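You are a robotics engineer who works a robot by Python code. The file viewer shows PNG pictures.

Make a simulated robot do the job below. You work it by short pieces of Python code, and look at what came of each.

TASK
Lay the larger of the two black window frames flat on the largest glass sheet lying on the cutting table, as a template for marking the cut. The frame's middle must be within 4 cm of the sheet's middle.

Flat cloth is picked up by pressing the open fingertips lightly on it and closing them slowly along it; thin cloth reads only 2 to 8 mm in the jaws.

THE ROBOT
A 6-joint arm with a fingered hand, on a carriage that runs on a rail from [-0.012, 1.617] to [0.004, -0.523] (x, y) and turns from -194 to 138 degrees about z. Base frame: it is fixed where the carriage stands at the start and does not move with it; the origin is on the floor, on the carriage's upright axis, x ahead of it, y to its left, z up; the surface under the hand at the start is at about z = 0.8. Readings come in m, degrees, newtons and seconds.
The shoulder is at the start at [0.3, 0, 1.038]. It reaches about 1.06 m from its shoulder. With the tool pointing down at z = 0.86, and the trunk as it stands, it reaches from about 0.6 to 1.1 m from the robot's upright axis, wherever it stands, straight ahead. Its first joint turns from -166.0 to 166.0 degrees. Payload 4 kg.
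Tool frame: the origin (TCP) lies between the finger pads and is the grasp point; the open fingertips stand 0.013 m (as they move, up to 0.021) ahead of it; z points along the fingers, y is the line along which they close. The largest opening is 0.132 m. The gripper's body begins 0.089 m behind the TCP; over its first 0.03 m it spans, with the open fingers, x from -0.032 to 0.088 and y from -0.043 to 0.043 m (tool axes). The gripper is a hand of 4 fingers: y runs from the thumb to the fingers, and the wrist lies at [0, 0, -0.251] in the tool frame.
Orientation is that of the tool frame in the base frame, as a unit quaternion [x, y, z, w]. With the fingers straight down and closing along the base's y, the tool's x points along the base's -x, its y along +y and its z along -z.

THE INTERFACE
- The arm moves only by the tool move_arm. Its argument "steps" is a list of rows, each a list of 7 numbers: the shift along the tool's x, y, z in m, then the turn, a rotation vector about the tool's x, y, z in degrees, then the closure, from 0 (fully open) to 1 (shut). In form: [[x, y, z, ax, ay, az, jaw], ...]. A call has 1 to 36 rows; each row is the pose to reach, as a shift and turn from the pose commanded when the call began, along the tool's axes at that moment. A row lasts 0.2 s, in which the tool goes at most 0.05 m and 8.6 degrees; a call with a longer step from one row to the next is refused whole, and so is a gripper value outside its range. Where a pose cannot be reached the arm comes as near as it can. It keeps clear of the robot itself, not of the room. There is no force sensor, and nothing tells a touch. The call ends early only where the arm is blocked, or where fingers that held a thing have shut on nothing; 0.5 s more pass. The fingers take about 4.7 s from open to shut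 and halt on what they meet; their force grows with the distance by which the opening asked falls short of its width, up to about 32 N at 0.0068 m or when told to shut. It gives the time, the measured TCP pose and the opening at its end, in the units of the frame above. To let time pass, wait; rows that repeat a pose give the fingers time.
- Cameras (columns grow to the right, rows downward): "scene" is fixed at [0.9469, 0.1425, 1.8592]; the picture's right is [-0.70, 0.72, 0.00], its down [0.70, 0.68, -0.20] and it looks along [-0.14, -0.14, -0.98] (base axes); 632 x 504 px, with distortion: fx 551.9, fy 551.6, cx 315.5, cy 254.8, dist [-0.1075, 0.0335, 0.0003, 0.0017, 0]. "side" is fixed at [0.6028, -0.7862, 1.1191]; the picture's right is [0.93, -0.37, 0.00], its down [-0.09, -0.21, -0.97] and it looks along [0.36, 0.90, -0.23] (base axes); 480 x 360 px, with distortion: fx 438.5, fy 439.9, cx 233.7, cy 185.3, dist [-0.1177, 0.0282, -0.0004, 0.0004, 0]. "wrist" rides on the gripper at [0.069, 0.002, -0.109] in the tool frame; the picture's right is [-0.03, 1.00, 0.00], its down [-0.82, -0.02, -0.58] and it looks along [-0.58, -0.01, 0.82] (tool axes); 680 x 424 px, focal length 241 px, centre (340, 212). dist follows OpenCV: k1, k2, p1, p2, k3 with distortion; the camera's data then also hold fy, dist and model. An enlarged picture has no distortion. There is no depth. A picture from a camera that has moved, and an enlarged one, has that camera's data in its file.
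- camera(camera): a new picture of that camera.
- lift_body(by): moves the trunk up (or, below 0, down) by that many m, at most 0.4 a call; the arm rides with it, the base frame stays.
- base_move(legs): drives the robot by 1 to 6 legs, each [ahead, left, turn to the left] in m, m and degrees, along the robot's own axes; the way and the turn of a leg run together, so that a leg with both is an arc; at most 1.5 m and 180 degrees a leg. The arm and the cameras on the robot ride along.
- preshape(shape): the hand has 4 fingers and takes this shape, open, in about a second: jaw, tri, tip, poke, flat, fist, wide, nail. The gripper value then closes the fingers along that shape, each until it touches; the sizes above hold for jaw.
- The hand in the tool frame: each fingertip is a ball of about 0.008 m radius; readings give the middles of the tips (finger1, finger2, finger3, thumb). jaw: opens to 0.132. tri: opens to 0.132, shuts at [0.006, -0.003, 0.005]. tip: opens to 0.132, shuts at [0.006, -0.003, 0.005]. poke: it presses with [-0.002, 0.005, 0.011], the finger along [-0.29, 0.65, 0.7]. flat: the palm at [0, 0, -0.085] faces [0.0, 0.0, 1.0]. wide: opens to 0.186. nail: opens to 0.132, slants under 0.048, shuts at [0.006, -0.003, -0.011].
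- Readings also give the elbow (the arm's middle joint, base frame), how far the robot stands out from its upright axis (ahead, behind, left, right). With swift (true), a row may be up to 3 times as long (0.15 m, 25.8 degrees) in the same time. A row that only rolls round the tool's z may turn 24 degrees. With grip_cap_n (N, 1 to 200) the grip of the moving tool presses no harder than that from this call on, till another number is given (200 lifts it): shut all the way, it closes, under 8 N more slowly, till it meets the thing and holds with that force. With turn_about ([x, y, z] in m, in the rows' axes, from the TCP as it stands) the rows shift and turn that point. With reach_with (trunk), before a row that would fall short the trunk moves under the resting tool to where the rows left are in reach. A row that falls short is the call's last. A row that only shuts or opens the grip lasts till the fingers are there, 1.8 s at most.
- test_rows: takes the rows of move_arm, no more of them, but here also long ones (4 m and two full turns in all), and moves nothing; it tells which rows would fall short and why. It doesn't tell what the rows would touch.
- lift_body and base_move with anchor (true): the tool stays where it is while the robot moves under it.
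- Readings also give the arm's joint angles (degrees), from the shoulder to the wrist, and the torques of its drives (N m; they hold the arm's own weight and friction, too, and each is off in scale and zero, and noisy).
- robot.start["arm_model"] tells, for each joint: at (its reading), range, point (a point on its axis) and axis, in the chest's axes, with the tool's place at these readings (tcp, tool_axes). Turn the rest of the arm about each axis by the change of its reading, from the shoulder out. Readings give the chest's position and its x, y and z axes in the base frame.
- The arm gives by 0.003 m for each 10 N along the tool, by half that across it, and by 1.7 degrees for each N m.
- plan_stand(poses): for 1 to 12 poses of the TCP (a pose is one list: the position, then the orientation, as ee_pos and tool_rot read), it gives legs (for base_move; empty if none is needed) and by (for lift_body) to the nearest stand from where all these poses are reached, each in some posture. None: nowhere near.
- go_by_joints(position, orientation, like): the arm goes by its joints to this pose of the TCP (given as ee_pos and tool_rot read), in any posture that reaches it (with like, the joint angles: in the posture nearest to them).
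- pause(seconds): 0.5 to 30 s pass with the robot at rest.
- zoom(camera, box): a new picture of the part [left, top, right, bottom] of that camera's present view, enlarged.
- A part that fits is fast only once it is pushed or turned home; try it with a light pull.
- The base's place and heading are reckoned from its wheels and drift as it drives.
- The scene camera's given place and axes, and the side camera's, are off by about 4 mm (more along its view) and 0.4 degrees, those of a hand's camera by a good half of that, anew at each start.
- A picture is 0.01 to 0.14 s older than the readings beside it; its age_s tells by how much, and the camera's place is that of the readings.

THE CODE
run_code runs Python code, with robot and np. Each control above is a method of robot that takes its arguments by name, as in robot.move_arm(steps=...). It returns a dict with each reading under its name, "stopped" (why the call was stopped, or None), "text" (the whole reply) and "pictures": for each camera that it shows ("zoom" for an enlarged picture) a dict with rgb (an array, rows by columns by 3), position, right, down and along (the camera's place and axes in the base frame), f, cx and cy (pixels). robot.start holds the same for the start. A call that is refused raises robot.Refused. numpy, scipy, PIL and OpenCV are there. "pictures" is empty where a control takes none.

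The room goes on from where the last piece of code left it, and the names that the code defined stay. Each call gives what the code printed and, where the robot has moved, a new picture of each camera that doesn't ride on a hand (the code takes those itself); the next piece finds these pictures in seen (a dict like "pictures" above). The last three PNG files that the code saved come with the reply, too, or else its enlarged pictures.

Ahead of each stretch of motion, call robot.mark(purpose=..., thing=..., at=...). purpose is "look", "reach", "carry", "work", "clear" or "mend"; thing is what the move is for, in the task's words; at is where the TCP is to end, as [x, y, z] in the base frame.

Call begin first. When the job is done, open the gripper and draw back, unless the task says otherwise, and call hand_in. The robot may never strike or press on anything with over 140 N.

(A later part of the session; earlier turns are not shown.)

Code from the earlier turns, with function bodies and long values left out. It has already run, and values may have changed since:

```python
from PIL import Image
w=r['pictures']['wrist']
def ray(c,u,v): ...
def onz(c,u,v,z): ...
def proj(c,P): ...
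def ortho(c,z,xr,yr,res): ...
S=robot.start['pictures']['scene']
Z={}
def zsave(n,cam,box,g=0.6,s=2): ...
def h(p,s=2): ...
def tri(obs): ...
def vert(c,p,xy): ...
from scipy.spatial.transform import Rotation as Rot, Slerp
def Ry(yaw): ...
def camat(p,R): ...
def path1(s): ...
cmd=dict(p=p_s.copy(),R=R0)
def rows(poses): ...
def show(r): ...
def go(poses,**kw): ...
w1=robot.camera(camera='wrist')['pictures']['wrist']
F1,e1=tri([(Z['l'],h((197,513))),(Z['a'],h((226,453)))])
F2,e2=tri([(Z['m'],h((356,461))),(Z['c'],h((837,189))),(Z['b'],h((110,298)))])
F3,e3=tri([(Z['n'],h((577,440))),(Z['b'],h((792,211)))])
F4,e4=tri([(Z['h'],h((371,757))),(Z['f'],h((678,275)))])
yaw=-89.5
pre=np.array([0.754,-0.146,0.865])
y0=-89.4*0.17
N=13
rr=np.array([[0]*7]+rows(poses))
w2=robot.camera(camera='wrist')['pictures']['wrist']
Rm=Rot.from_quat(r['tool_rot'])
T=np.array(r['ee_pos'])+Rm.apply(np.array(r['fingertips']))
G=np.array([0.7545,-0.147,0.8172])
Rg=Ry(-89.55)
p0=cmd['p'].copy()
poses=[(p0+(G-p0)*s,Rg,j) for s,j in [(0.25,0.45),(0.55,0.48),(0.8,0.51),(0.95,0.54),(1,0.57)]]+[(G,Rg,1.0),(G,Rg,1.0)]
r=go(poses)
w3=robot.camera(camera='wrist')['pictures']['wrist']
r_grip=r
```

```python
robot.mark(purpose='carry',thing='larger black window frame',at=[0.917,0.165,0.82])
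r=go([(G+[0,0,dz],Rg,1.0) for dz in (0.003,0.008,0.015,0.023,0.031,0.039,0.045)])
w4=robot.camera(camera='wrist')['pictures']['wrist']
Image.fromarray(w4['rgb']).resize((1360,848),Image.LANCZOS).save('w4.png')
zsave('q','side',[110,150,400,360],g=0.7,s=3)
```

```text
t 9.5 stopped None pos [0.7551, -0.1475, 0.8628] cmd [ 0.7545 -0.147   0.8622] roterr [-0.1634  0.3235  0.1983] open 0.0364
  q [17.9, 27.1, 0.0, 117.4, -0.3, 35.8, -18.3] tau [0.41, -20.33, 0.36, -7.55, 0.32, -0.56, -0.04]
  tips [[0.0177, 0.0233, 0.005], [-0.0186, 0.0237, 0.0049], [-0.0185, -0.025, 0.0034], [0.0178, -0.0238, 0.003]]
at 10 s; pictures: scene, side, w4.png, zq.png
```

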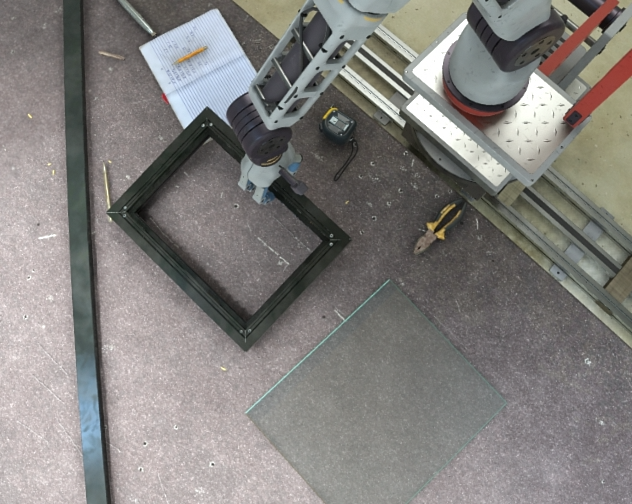

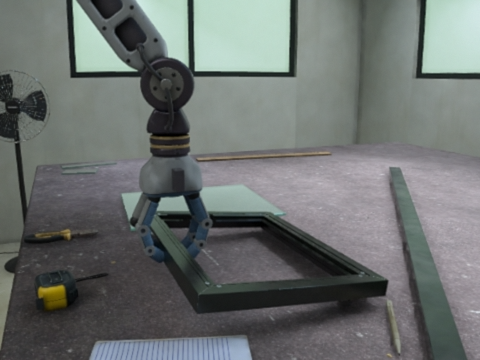

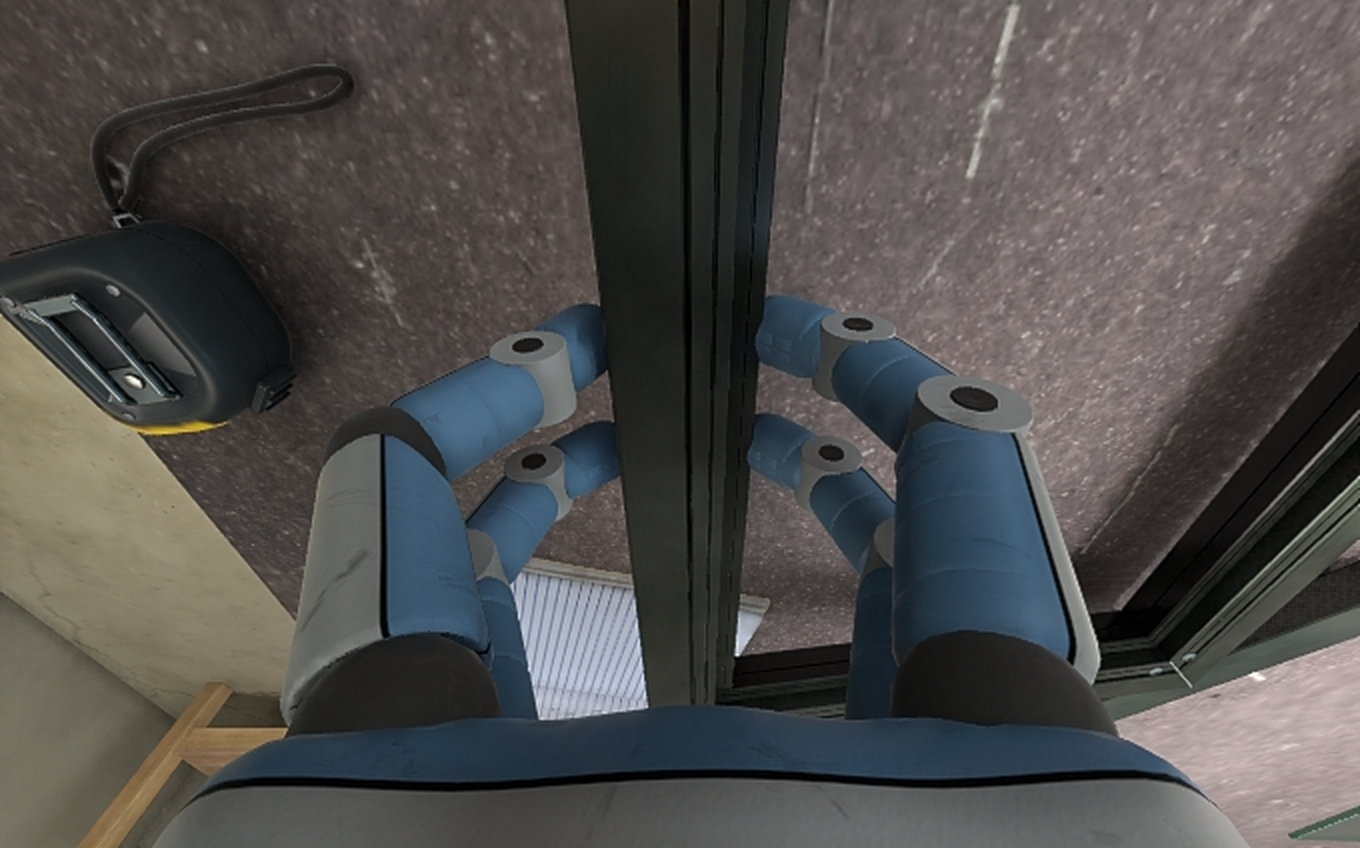

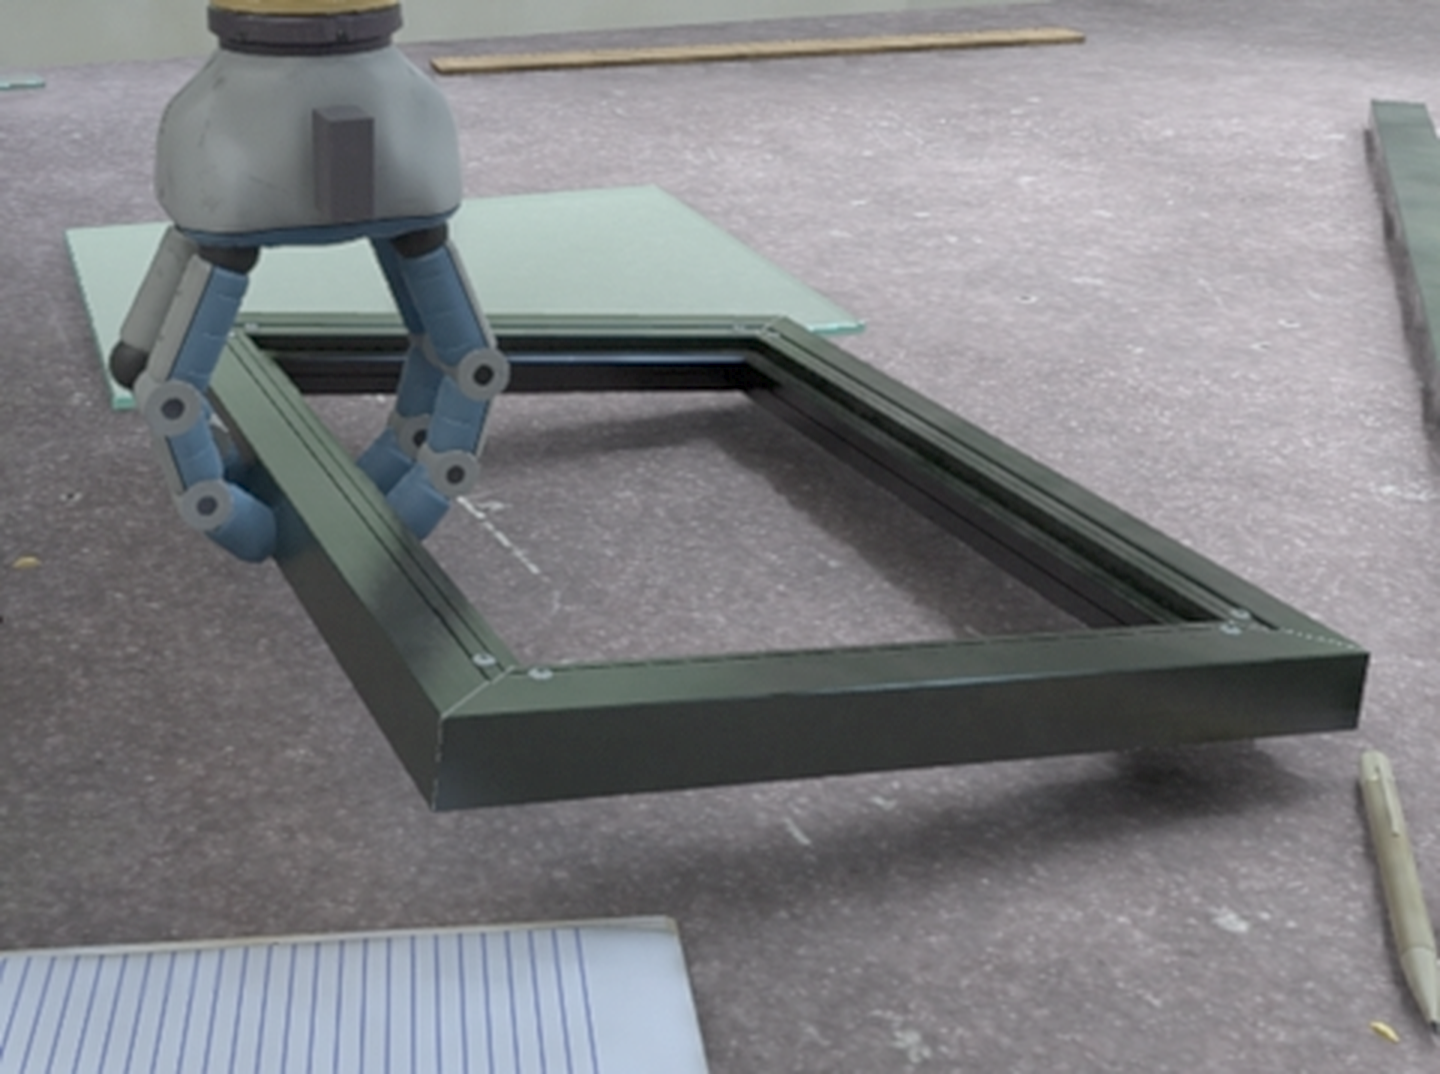

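```python
from scipy.optimize import least_squares
LX,LY,HH=0.283,0.382,0.024
# frame model: x across (near bar -> far bar), y along; top corners 1..4
M=np.array([[-LX/2,-LY/2,HH],[-LX/2,LY/2,HH],[LX/2,LY/2,HH],[LX/2,-LY/2,HH]]);Mb=M*[1,1,0]
def fit(obs,x0,prior=None):
    def f(x):
        R=Rot.from_rotvec(x[3:]);o=[]
        for c,p,m in obs:
            Pw=x[:3]+R.apply(m);rr=ray(c,*p);d=Pw-c['position'];o+=list(d-rr*(d@rr))
        if prior is not None: o+=list(x[:3]+R.apply(prior[0])-prior[1])
        return np.array(o)
    s=least_squares(f,x0);return s.x[:3],Rot.from_rotvec(s.x[3:]),np.abs(s.fun).max()
c0,Rf0,e=fit([(Z['l'],h((197,513)),M[0]),(Z['a'],h((226,453)),M[0]),(w2,h((655,656)),M[0]),(Z['m'],h((356,461)),M[1]),(Z['b'],h((110,298)),M[1]),(Z['n'],h((577,440)),M[2]),(Z['b'],h((792,211)),M[2]),(w2,h((1161,651)),M[3]),(Z['f'],h((678,275)),M[3])],[0.877,-0.147,0.803,0,0,0])
print(c0,Rf0.as_rotvec(degrees=True),e);print(c0+Rf0.apply(Mb))
def tipmid(r): return np.array(r['ee_pos'])+Rot.from_quat(r['tool_rot']).apply(np.mean(r['fingertips'],0))
gm=Rf0.inv().apply(tipmid(r_grip)-c0);print('grip in frame',gm)
c1,Rf1,e=fit([(Z['q'],h((441,717),3),M[0]),(Z['q'],h((435,811),3),Mb[0]),(Z['q'],h((1370,653),3),M[3]),(Z['q'],h((1358,728),3),Mb[3]),(Z['q'],h((783,316),3),M[2]),(w4,h((1193,688)),M[3])],[0.877,-0.147,0.83,0,0.1,0],(gm,tipmid(r)))
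print(c1,Rf1.as_rotvec(degrees=True),e);print(c1+Rf1.apply(Mb))
zg=0.806
g1=onz(Z['m'],*h((1200,130)),zg);g3=onz(Z['n'],*h((1142,594)),zg);g2=onz(w,*h((1068,229)),zg);g2b=onz(w1,*h((1215,70)),zg);g4=onz(w,*h((911,559)),zg)
print(g1,g2,g2b,g3,g4)
print([onz(Z['e'],*h(p),zg) for p in [(675,39),(1176,564),(72,600)]])
print(tri([(Z['m'],h((1200,130))),(Z['b'],h((62,270)))]),tri([(Z['n'],h((1142,594))),(Z['b'],h((885,187)))]),tri([(w1,h((1215,70))),(Z['b'],h((10,86)))]))
r_lift=r
```

```text
[ 0.8768 -0.1481  0.8037] [-0.3132  0.141   0.4047] 0.001956978185317787
[[ 0.7367 -0.3401  0.805 ]
 [ 0.734   0.0419  0.803 ]
 [ 1.017   0.0439  0.8023]
 [ 1.0197 -0.3381  0.8043]]
grip in frame [-0.123   0.0013  0.0092]
[ 0.8749 -0.1493  0.8356] [-0.7021  6.6402  0.0414] 0.000916562358407591
[[ 0.7347 -0.3403  0.8543]
 [ 0.7341  0.0417  0.8497]
 [ 1.0152  0.0417  0.8169]
 [ 1.0158 -0.3403  0.8216]]
[0.7326 0.1414 0.806 ] [0.7503 0.4584 0.806 ] [0.75   0.4573 0.806 ] [1.1001 0.1182 0.806 ] [1.114  0.4367 0.806 ]
[array([0.7276, 0.1288, 0.806 ]), array([0.7462, 0.4479, 0.806 ]), array([1.0983, 0.1074, 0.806 ])]
(array([0.731 , 0.1415, 0.8064]), [0.0016, 0.0016]) (array([1.1013, 0.1181, 0.8059]), [0.0008, 0.0008]) (array([0.7501, 0.4561, 0.8074]), [0.0004, 0.0004])
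at 10 s; pictures: none, as the robot has not moved
```

```python
GC=np.array([0.925,0.288,0.806]);GY=86.6
Rrel=Rf1.inv()*cmd['R'];prel=Rf1.inv().apply(cmd['p']-c1)
def tcp_for(c,Rf): return c+Rf.apply(prel),Rf*Rrel
ss=lambda t:(lambda u:u*u*(3-2*u))(np.clip(t,0,1))
N=24;poses=[];low=[]
for i in range(1,N+1):
    t=i/N
    a=ss(t/0.28);b=ss((t-0.09)/0.91);d=ss((t-0.68)/0.32)
    c=c1+(GC-c1)*[b,b,0];c[2]=c1[2]+(0.875-c1[2])*a+(0.843-0.875)*d
    Rf=Rot.from_euler('z',GY*b,degrees=True)*Rot.from_rotvec(Rf1.as_rotvec()*(1-a))
    poses.append((*tcp_for(c,Rf),1.0));low.append((c+Rf.apply(Mb))[:,2].min())
print(np.array(low))
print(max(np.linalg.norm(poses[i+1][0]-poses[i][0]) for i in range(N-1)),max(np.degrees((poses[i+1][1]*poses[i][1].inv()).magnitude()) for i in range(N-1)))
tt=robot.test_rows(steps=rows(poses))['text'];print(tt)
if tt.startswith('every row is in reach'):
    robot.mark(purpose='carry',thing='larger black window frame',at=[0.918,0.166,0.819])
    r=go(poses)
    w5=robot.camera(camera='wrist')['pictures']['wrist']
    Image.fromarray(w5['rgb']).resize((1360,848),Image.LANCZOS).save('w5.png')
    zsave('r','side',[105,120,305,270],g=0.7,s=3)
    zsave('s','scene',[230,270,524,504],g=0.7)
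```

```text
[0.8204 0.8293 0.8413 0.8542 0.8655 0.8731 0.875  0.875  0.875  0.875
 0.875  0.875  0.875  0.875  0.875  0.875  0.8743 0.8711 0.866  0.86
 0.8538 0.8484 0.8445 0.843 ]
0.025601076085809242 5.934847152695238
every row is in reach
fingertips at the last pose, as now bent (base frame): [[0.899, 0.19, 0.853], [0.935, 0.188, 0.853], [0.933, 0.141, 0.849], [0.897, 0.143, 0.85]]
t 14.8 stopped None pos [0.9168, 0.165, 0.8544] cmd [0.9156 0.1656 0.8555] roterr [-0.2479 -0.3639  0.101 ] open 0.0363
  q [-12.5, 43.3, 0.0, 87.3, 8.5, 48.3, -80.2] tau [0.31, -27.12, 0.43, -9.22, 0.79, 0.05, -0.04]
  tips [[0.0177, 0.0233, 0.005], [-0.0183, 0.0215, 0.0047], [-0.0175, -0.0244, 0.0037], [0.0187, -0.025, 0.003]]
at 15 s; pictures: scene, side, w5.png, zr.png, zs.png
```

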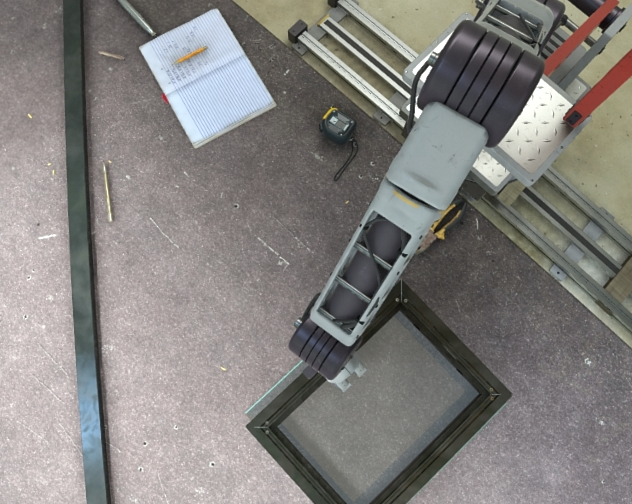

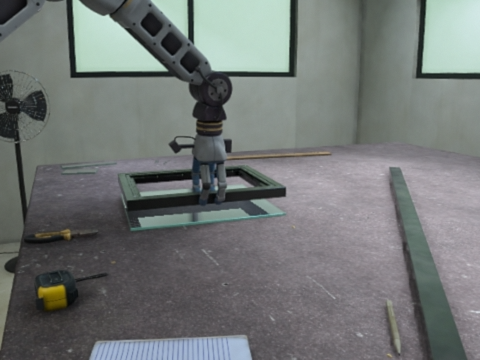

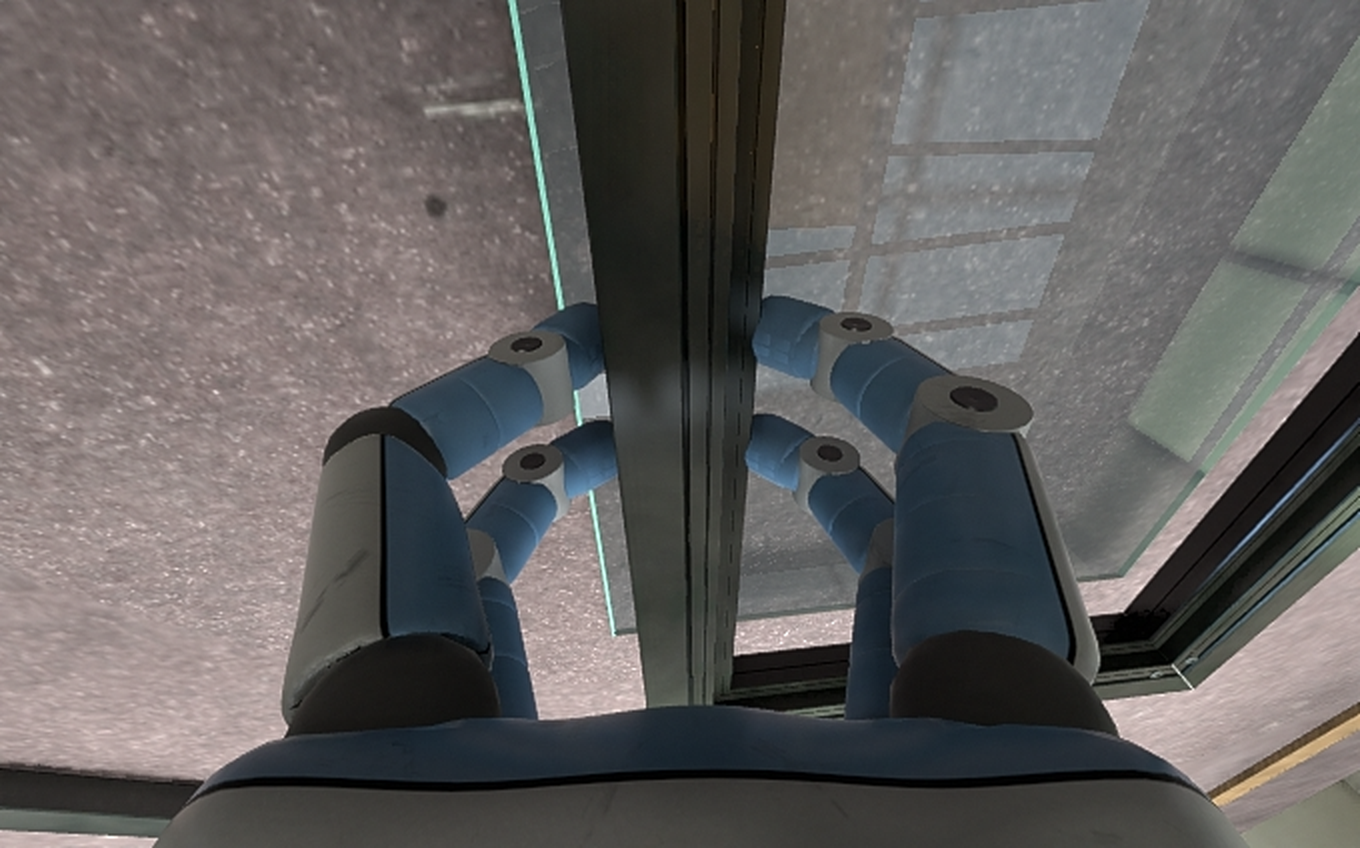

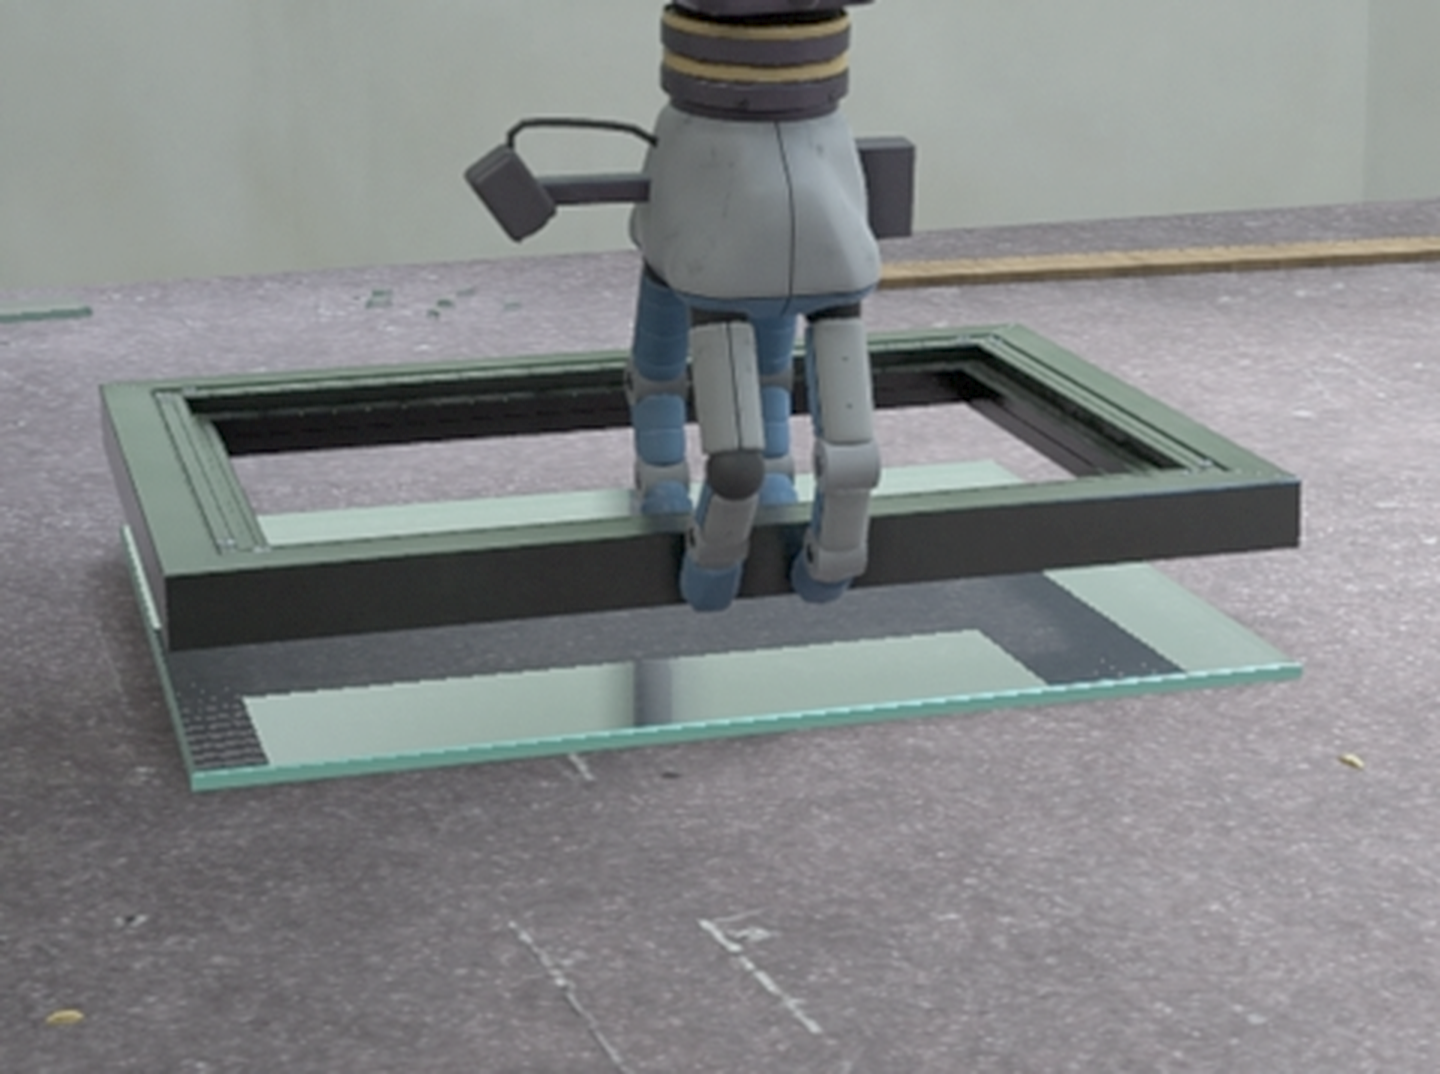

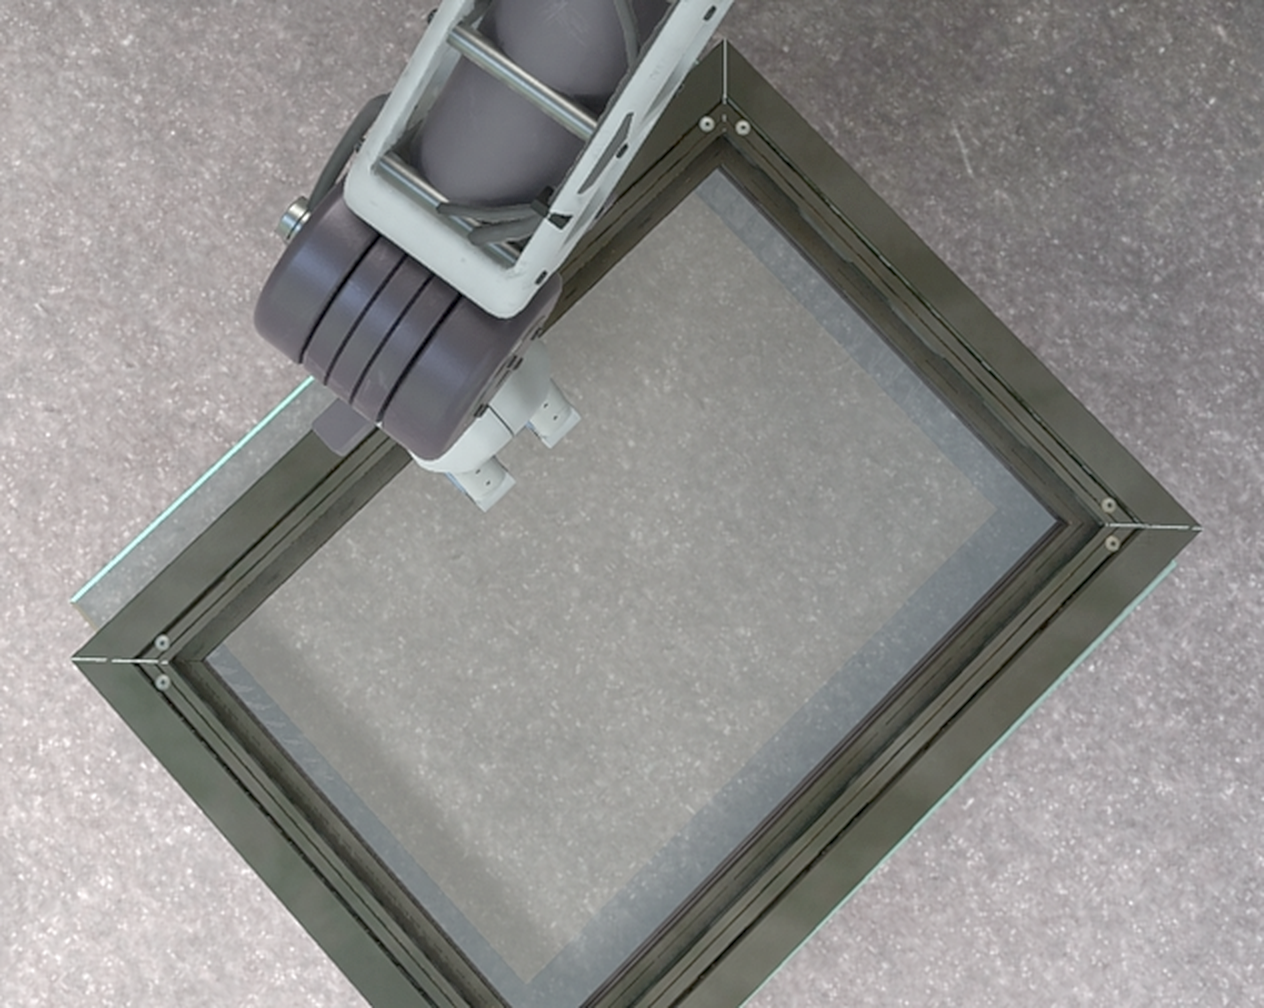

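```python
c2,Rf2,e=fit([(Z['r'],h((1300,481),3),M[0]),(Z['r'],h((1299,545),3),Mb[0]),(Z['r'],h((166,577),3),M[1]),(Z['r'],h((168,650),3),Mb[1]),(Z['r'],h((100,385),3),M[2]),(Z['r'],h((1019,323),3),M[3]),(w5,h((1194,688)),M[3])],[0.925,0.288,0.84,0,0,1.5],(gm,tipmid(r)))
print(c2,Rf2.as_euler('xyz',degrees=True),e);print(c2+Rf2.apply(Mb))
T=np.array(r['ee_pos'])+Rot.from_quat(r['tool_rot']).apply(np.array(r['fingertips']));print(T)
a=[onz(Z['s'],*h(p),c2[2]+HH) for p in [(72,659),(724,39),(1202,528)]];print(a,(a[0]+a[2])/2)
b=[onz(Z['e'],*h(p),zg) for p in [(72,600),(675,39),(1176,564)]];print((b[0]+b[2])/2)
print(np.degrees(np.arctan2(*(a[0]-a[1])[1::-1])),np.degrees(np.arctan2(*(b[0]-b[1])[1::-1])))
print(tri([(w5,h((613,636))),(Z['r'],h((1302,666),3))]),tri([(w5,h((436,206))),(Z['r'],h((669,774),3))]))
```

```text
[0.9254 0.2873 0.8441] [-0.1125 -0.6454 86.6851] 0.0023118764711675815
[[1.1079 0.135  0.8429]
 [0.7265 0.1571 0.8422]
 [0.7429 0.4396 0.8453]
 [1.1242 0.4175 0.8461]]
[[0.9003 0.1896 0.8521]
 [0.9362 0.186  0.852 ]
 [0.9331 0.1403 0.8479]
 [0.8969 0.1415 0.8487]]
[array([1.1059, 0.1263, 0.8681]), array([0.7256, 0.1449, 0.8681]), array([0.7393, 0.4283, 0.8681])] [0.9226 0.2773 0.8681]
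[0.9223 0.2777 0.806 ]
-2.8050033933833673 -3.299771415381013
(array([1.1011, 0.1177, 0.8056]), [0.0006, 0.0006]) (array([0.8707, 0.101 , 0.8021]), [0.0014, 0.0014])
at 15 s; pictures: none, as the robot has not moved
```

```python
Rend=Rot.from_euler('z',GY-0.35,degrees=True)
Rt=Rend*Rf0.inv()*Rg
pt=np.array([cmd['p'][0],cmd['p'][1]+0.0008,0.8197])
p0=cmd['p'].copy();sl=Slerp([0,1],Rot.concatenate([cmd['R'],Rt]))
print((Rt*cmd['R'].inv()).as_rotvec(degrees=True))
hb=np.array([31,24,17,11,7,4.5,3,2,1,0.4,0])/35;un=np.array([0.1,0.25,0.4,0.6,0.9,1.3,1.9,3.0,4.5,5.8,6.5])/6.5
r=go([(pt+(p0-pt)*a,sl(b),1.0) for a,b in zip(hb,un)])
print(np.array(r['ee_pos'])+Rot.from_quat(r['tool_rot']).apply(np.array(r['fingertips'])))
w6=robot.camera(camera='wrist')['pictures']['wrist']
Image.fromarray(w6['rgb']).resize((1360,848),Image.LANCZOS).save('w6.png')
zsave('t','side',[105,120,305,270],g=0.7,s=3)
```

```text
[-6.5116  0.0403 -0.6951]
t 17.5 stopped None pos [0.9169, 0.1668, 0.8197] cmd [0.9156 0.1664 0.8197] roterr [0.311  0.1408 0.0347] open 0.0364
  q [-14.9, 46.9, 0.0, 86.0, 0.7, 47.3, -71.8] tau [-0.41, -26.58, 0.42, -8.72, 0.43, 0.04, -0.03]
  tips [[0.0175, 0.0206, 0.0037], [-0.0183, 0.0203, 0.0037], [-0.018, -0.0274, 0.005], [0.0185, -0.0271, 0.0056]]
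[[0.9007 0.1885 0.8163]
 [0.9364 0.1859 0.816 ]
 [0.9331 0.1383 0.8143]
 [0.8967 0.141  0.814 ]]
at 17 s; pictures: scene, side, w6.png, zt.png
```

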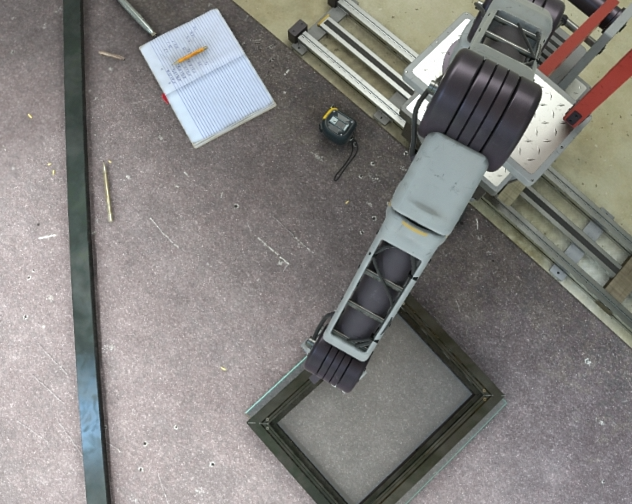

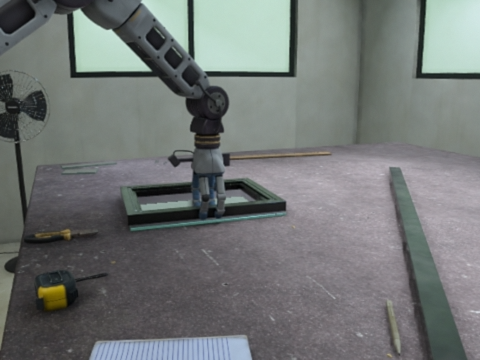

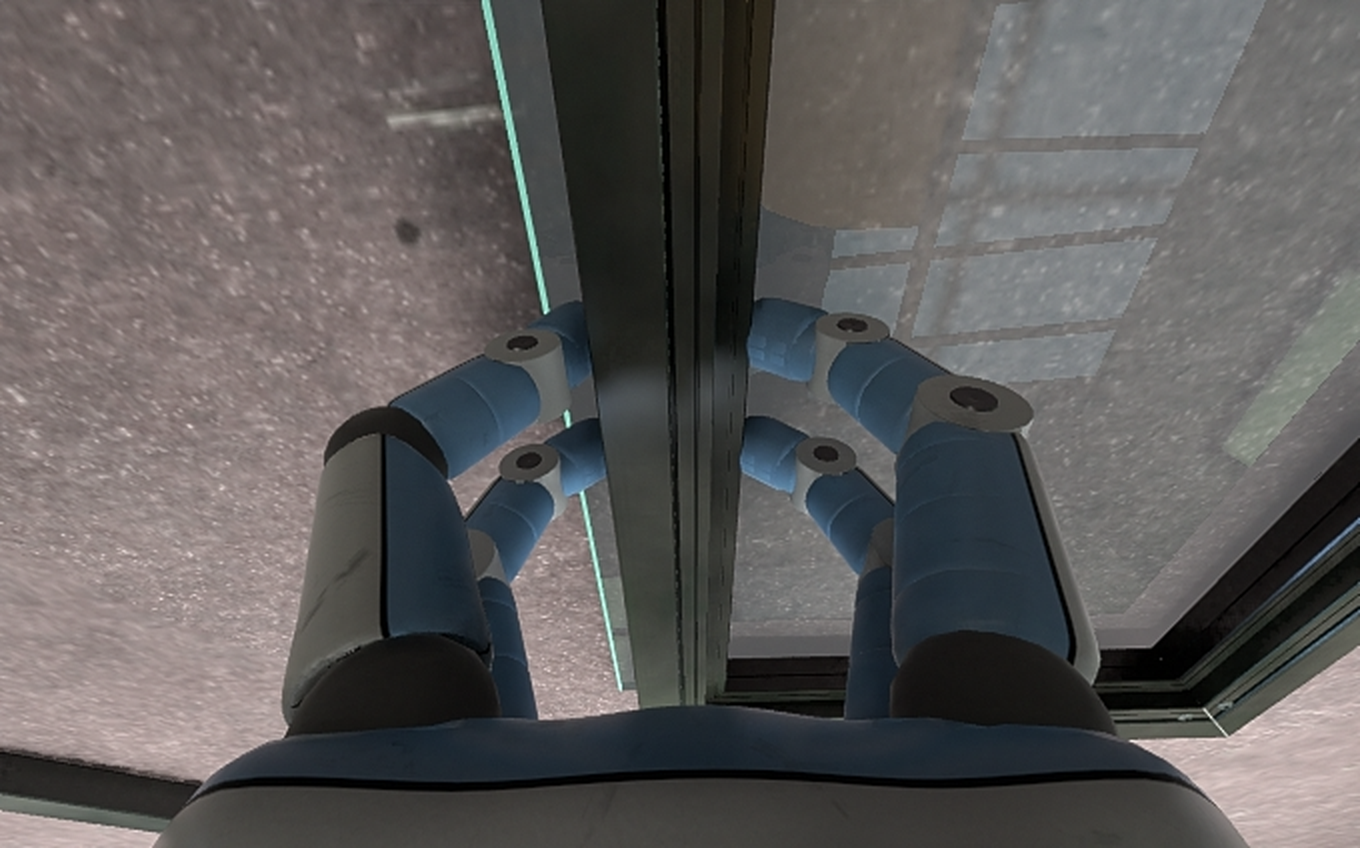

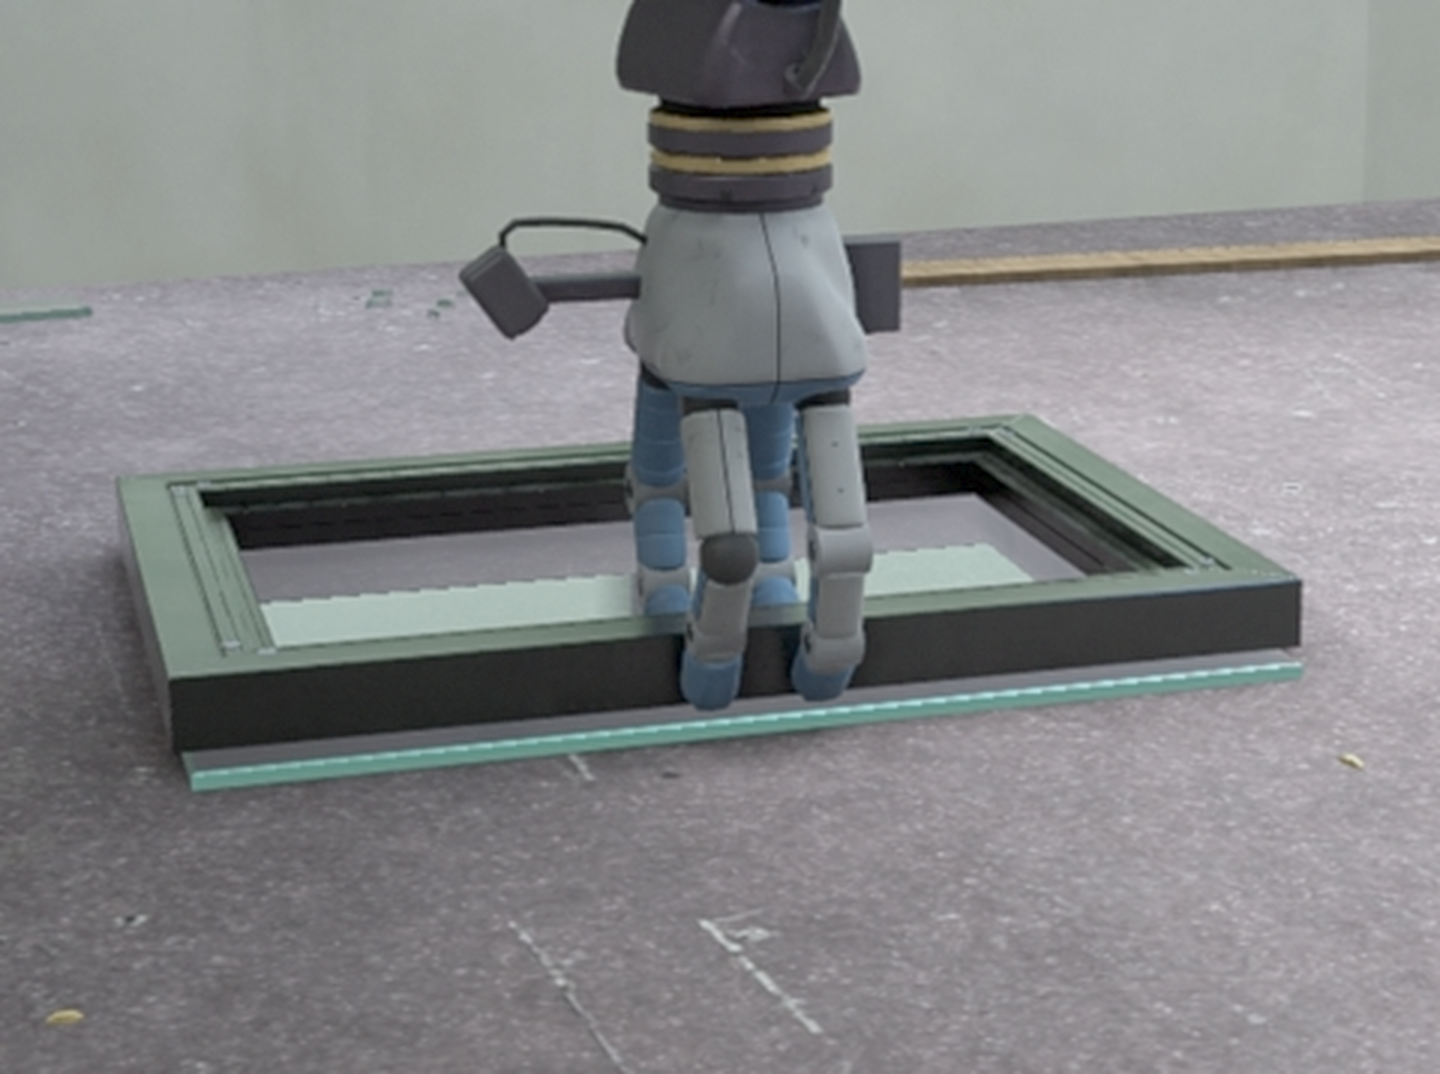

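```python
c3,Rf3,e=fit([(Z['t'],h((1301,579),3),M[0]),(Z['t'],h((1300,644),3),Mb[0]),(Z['t'],h((170,680),3),M[1]),(Z['t'],h((173,753),3),Mb[1]),(Z['t'],h((117,478),3),M[2]),(Z['t'],h((1027,414),3),M[3]),(w6,h((1227,736)),M[3])],[0.925,0.288,0.81,0,0,1.5],(gm,tipmid(r)))
print(c3,Rf3.as_euler('xyz',degrees=True),e);print(c3+Rf3.apply(Mb))
zsave('u','side',[112,195,172,240],g=0.6,s=2)
zsave('v','side',[245,182,305,227],g=0.6,s=2)
```

```text
[0.9271 0.286  0.8076] [-0.0006  0.3052 85.7908] 0.0023905547380626557
[[1.1072 0.1309 0.8083]
 [0.7263 0.1589 0.8083]
 [0.747  0.4411 0.8068]
 [1.128  0.4131 0.8068]]
at 17 s; pictures: zu.png, zv.png
```

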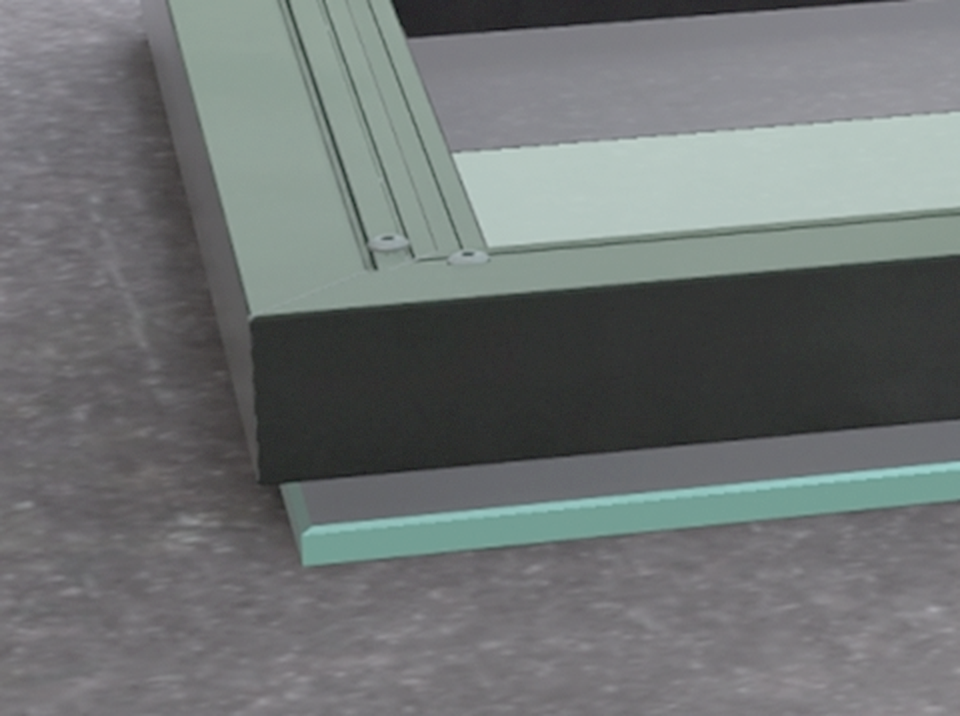

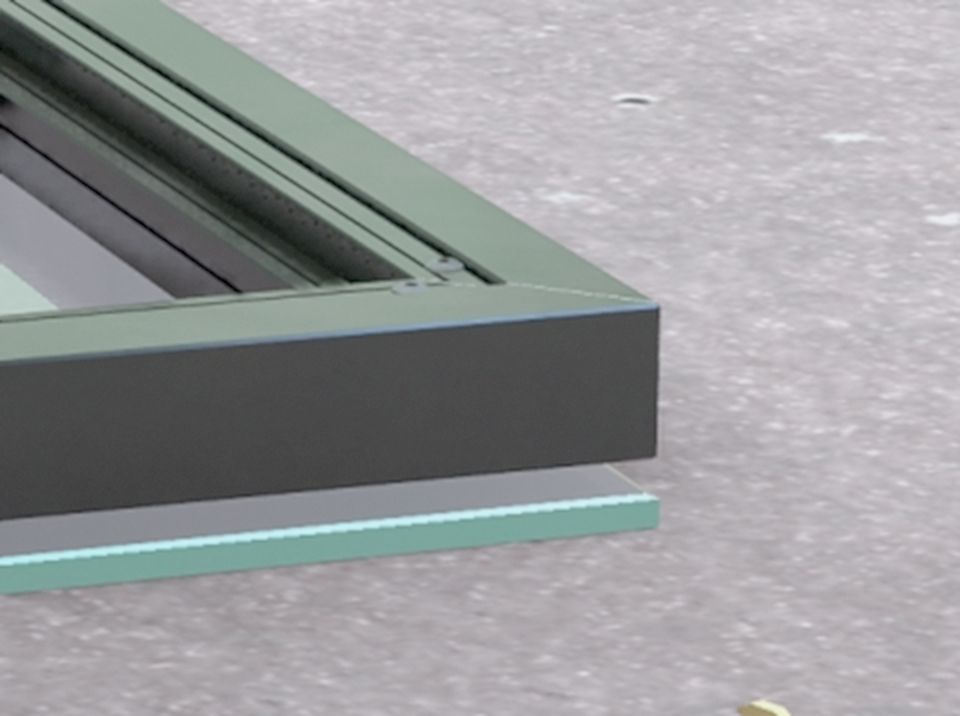

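```python
end=np.array([0.80,0.06,1.03])
robot.mark(purpose='clear',thing='larger black window frame',at=end.tolist())
pl=pt-[0,0,0.0012]
poses=[(pl,Rt,1.0),(pl,Rt,0.61)]
N=14
for i in range(1,N+1):
    t=i/N;a=ss(t);b=ss((t-0.3)/0.7)
    poses.append((pl+(end-pl)*[b,b,a],Rt,0.61*(1-t)))
r=go(poses)
zsave('w','side',[105,120,305,270],g=0.7,s=3)
zsave('x','scene',[230,270,524,504],g=0.7)
d=np.abs(seen['scene']['rgb'].astype(int)-S['rgb'].astype(int)).max(2)
```

```text
t 21.9 stopped None pos [0.7998, 0.0592, 1.0296] cmd [0.8  0.06 1.03] roterr [-0.0365  0.0373  0.0355] open 0.1109
  q [-6.7, 16.4, 0.0, 103.4, 0.2, 60.5, -79.7] tau [-0.06, -15.57, 0.18, -8.2, -0.03, 0.18, 0.02]
  tips [[0.0181, 0.0657, 0.007], [-0.0183, 0.0674, 0.0061], [-0.0176, -0.0657, 0.0042], [0.0185, -0.0673, 0.004]]
at 22 s; pictures: scene, side, zw.png, zx.png
```

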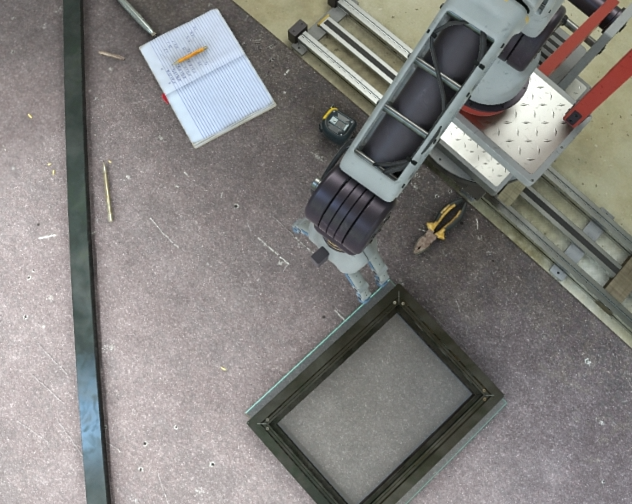

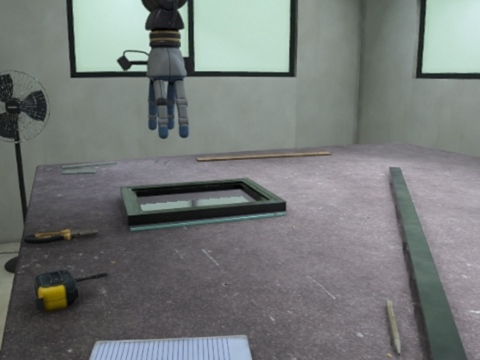

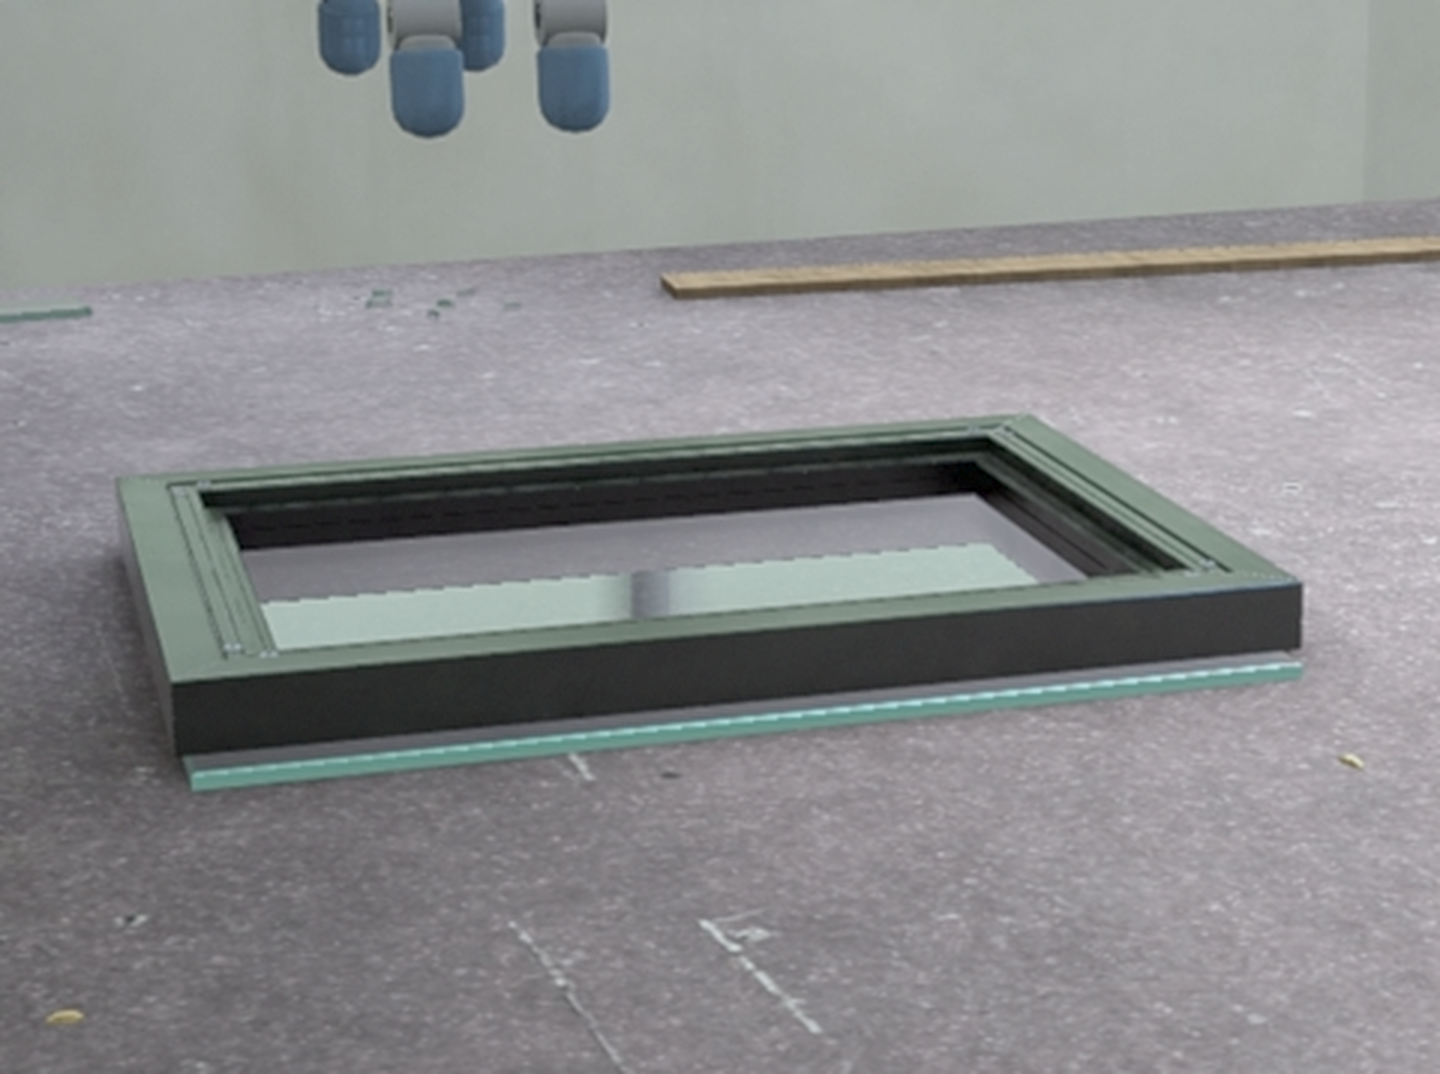

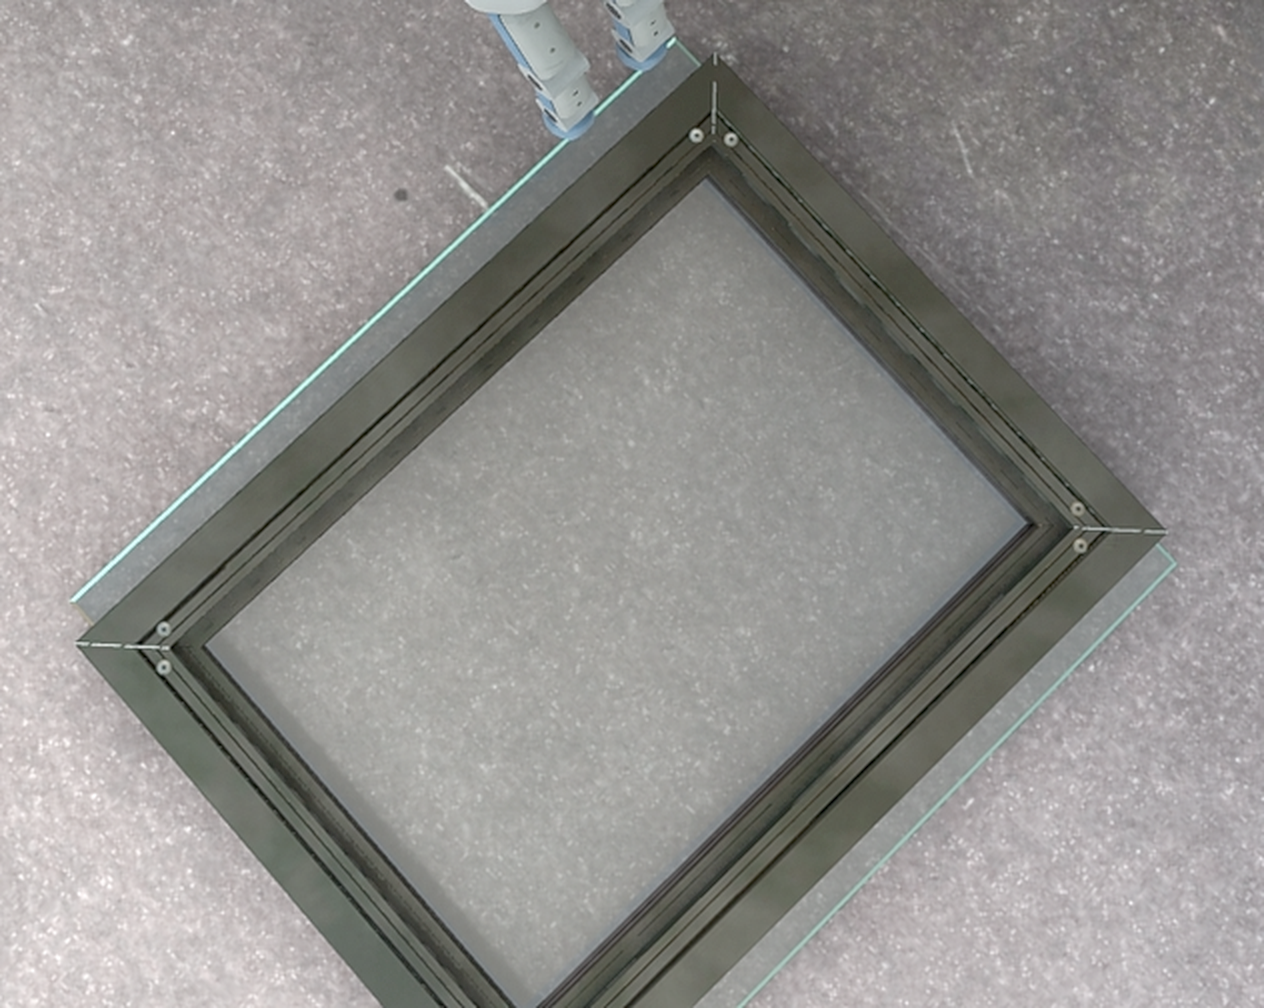

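```python
a=[onz(Z['x'],*h(p),zg+HH) for p in [(76,643),(716,54),(1167,532)]]
b=[onz(Z['x'],*h(p),zg) for p in [(72,600),(675,39),(1176,564)]]
print('offset',((a[0]+a[2])/2-(b[0]+b[2])/2)[:2])
off=np.array([0.003,0.0105,0])
c4,Rf4,e=fit([(Z['w'],h((1303,582),3),M[0]),(Z['w'],h((1301,647),3),Mb[0]),(Z['w'],h((172,683),3),M[1]),(Z['w'],h((175,756),3),Mb[1]),(Z['w'],h((117,478),3),M[2]),(Z['w'],h((1027,414),3),M[3])],[0.925,0.288,0.81,0,0,1.5],(np.array([0,0,HH]),(a[0]+a[2])/2+off))
print(c4,Rf4.as_euler('xyz',degrees=True),e)
d=np.abs(seen['scene']['rgb'].astype(int)-S['rgb'].astype(int)).max(2)
Image.fromarray(np.clip(d*3,0,255).astype(np.uint8)).save('diff.png')
w7=robot.camera(camera='wrist')['pictures']['wrist']
Image.fromarray(w7['rgb']).resize((1360,848),Image.LANCZOS).save('w7.png')
```

```text
offset [ 0.0024 -0.0018]
[0.9276 0.2866 0.8076] [-0.0673 -0.0364 85.9795] 0.0015645247462497958
at 22 s; pictures: diff.png, w7.png
```

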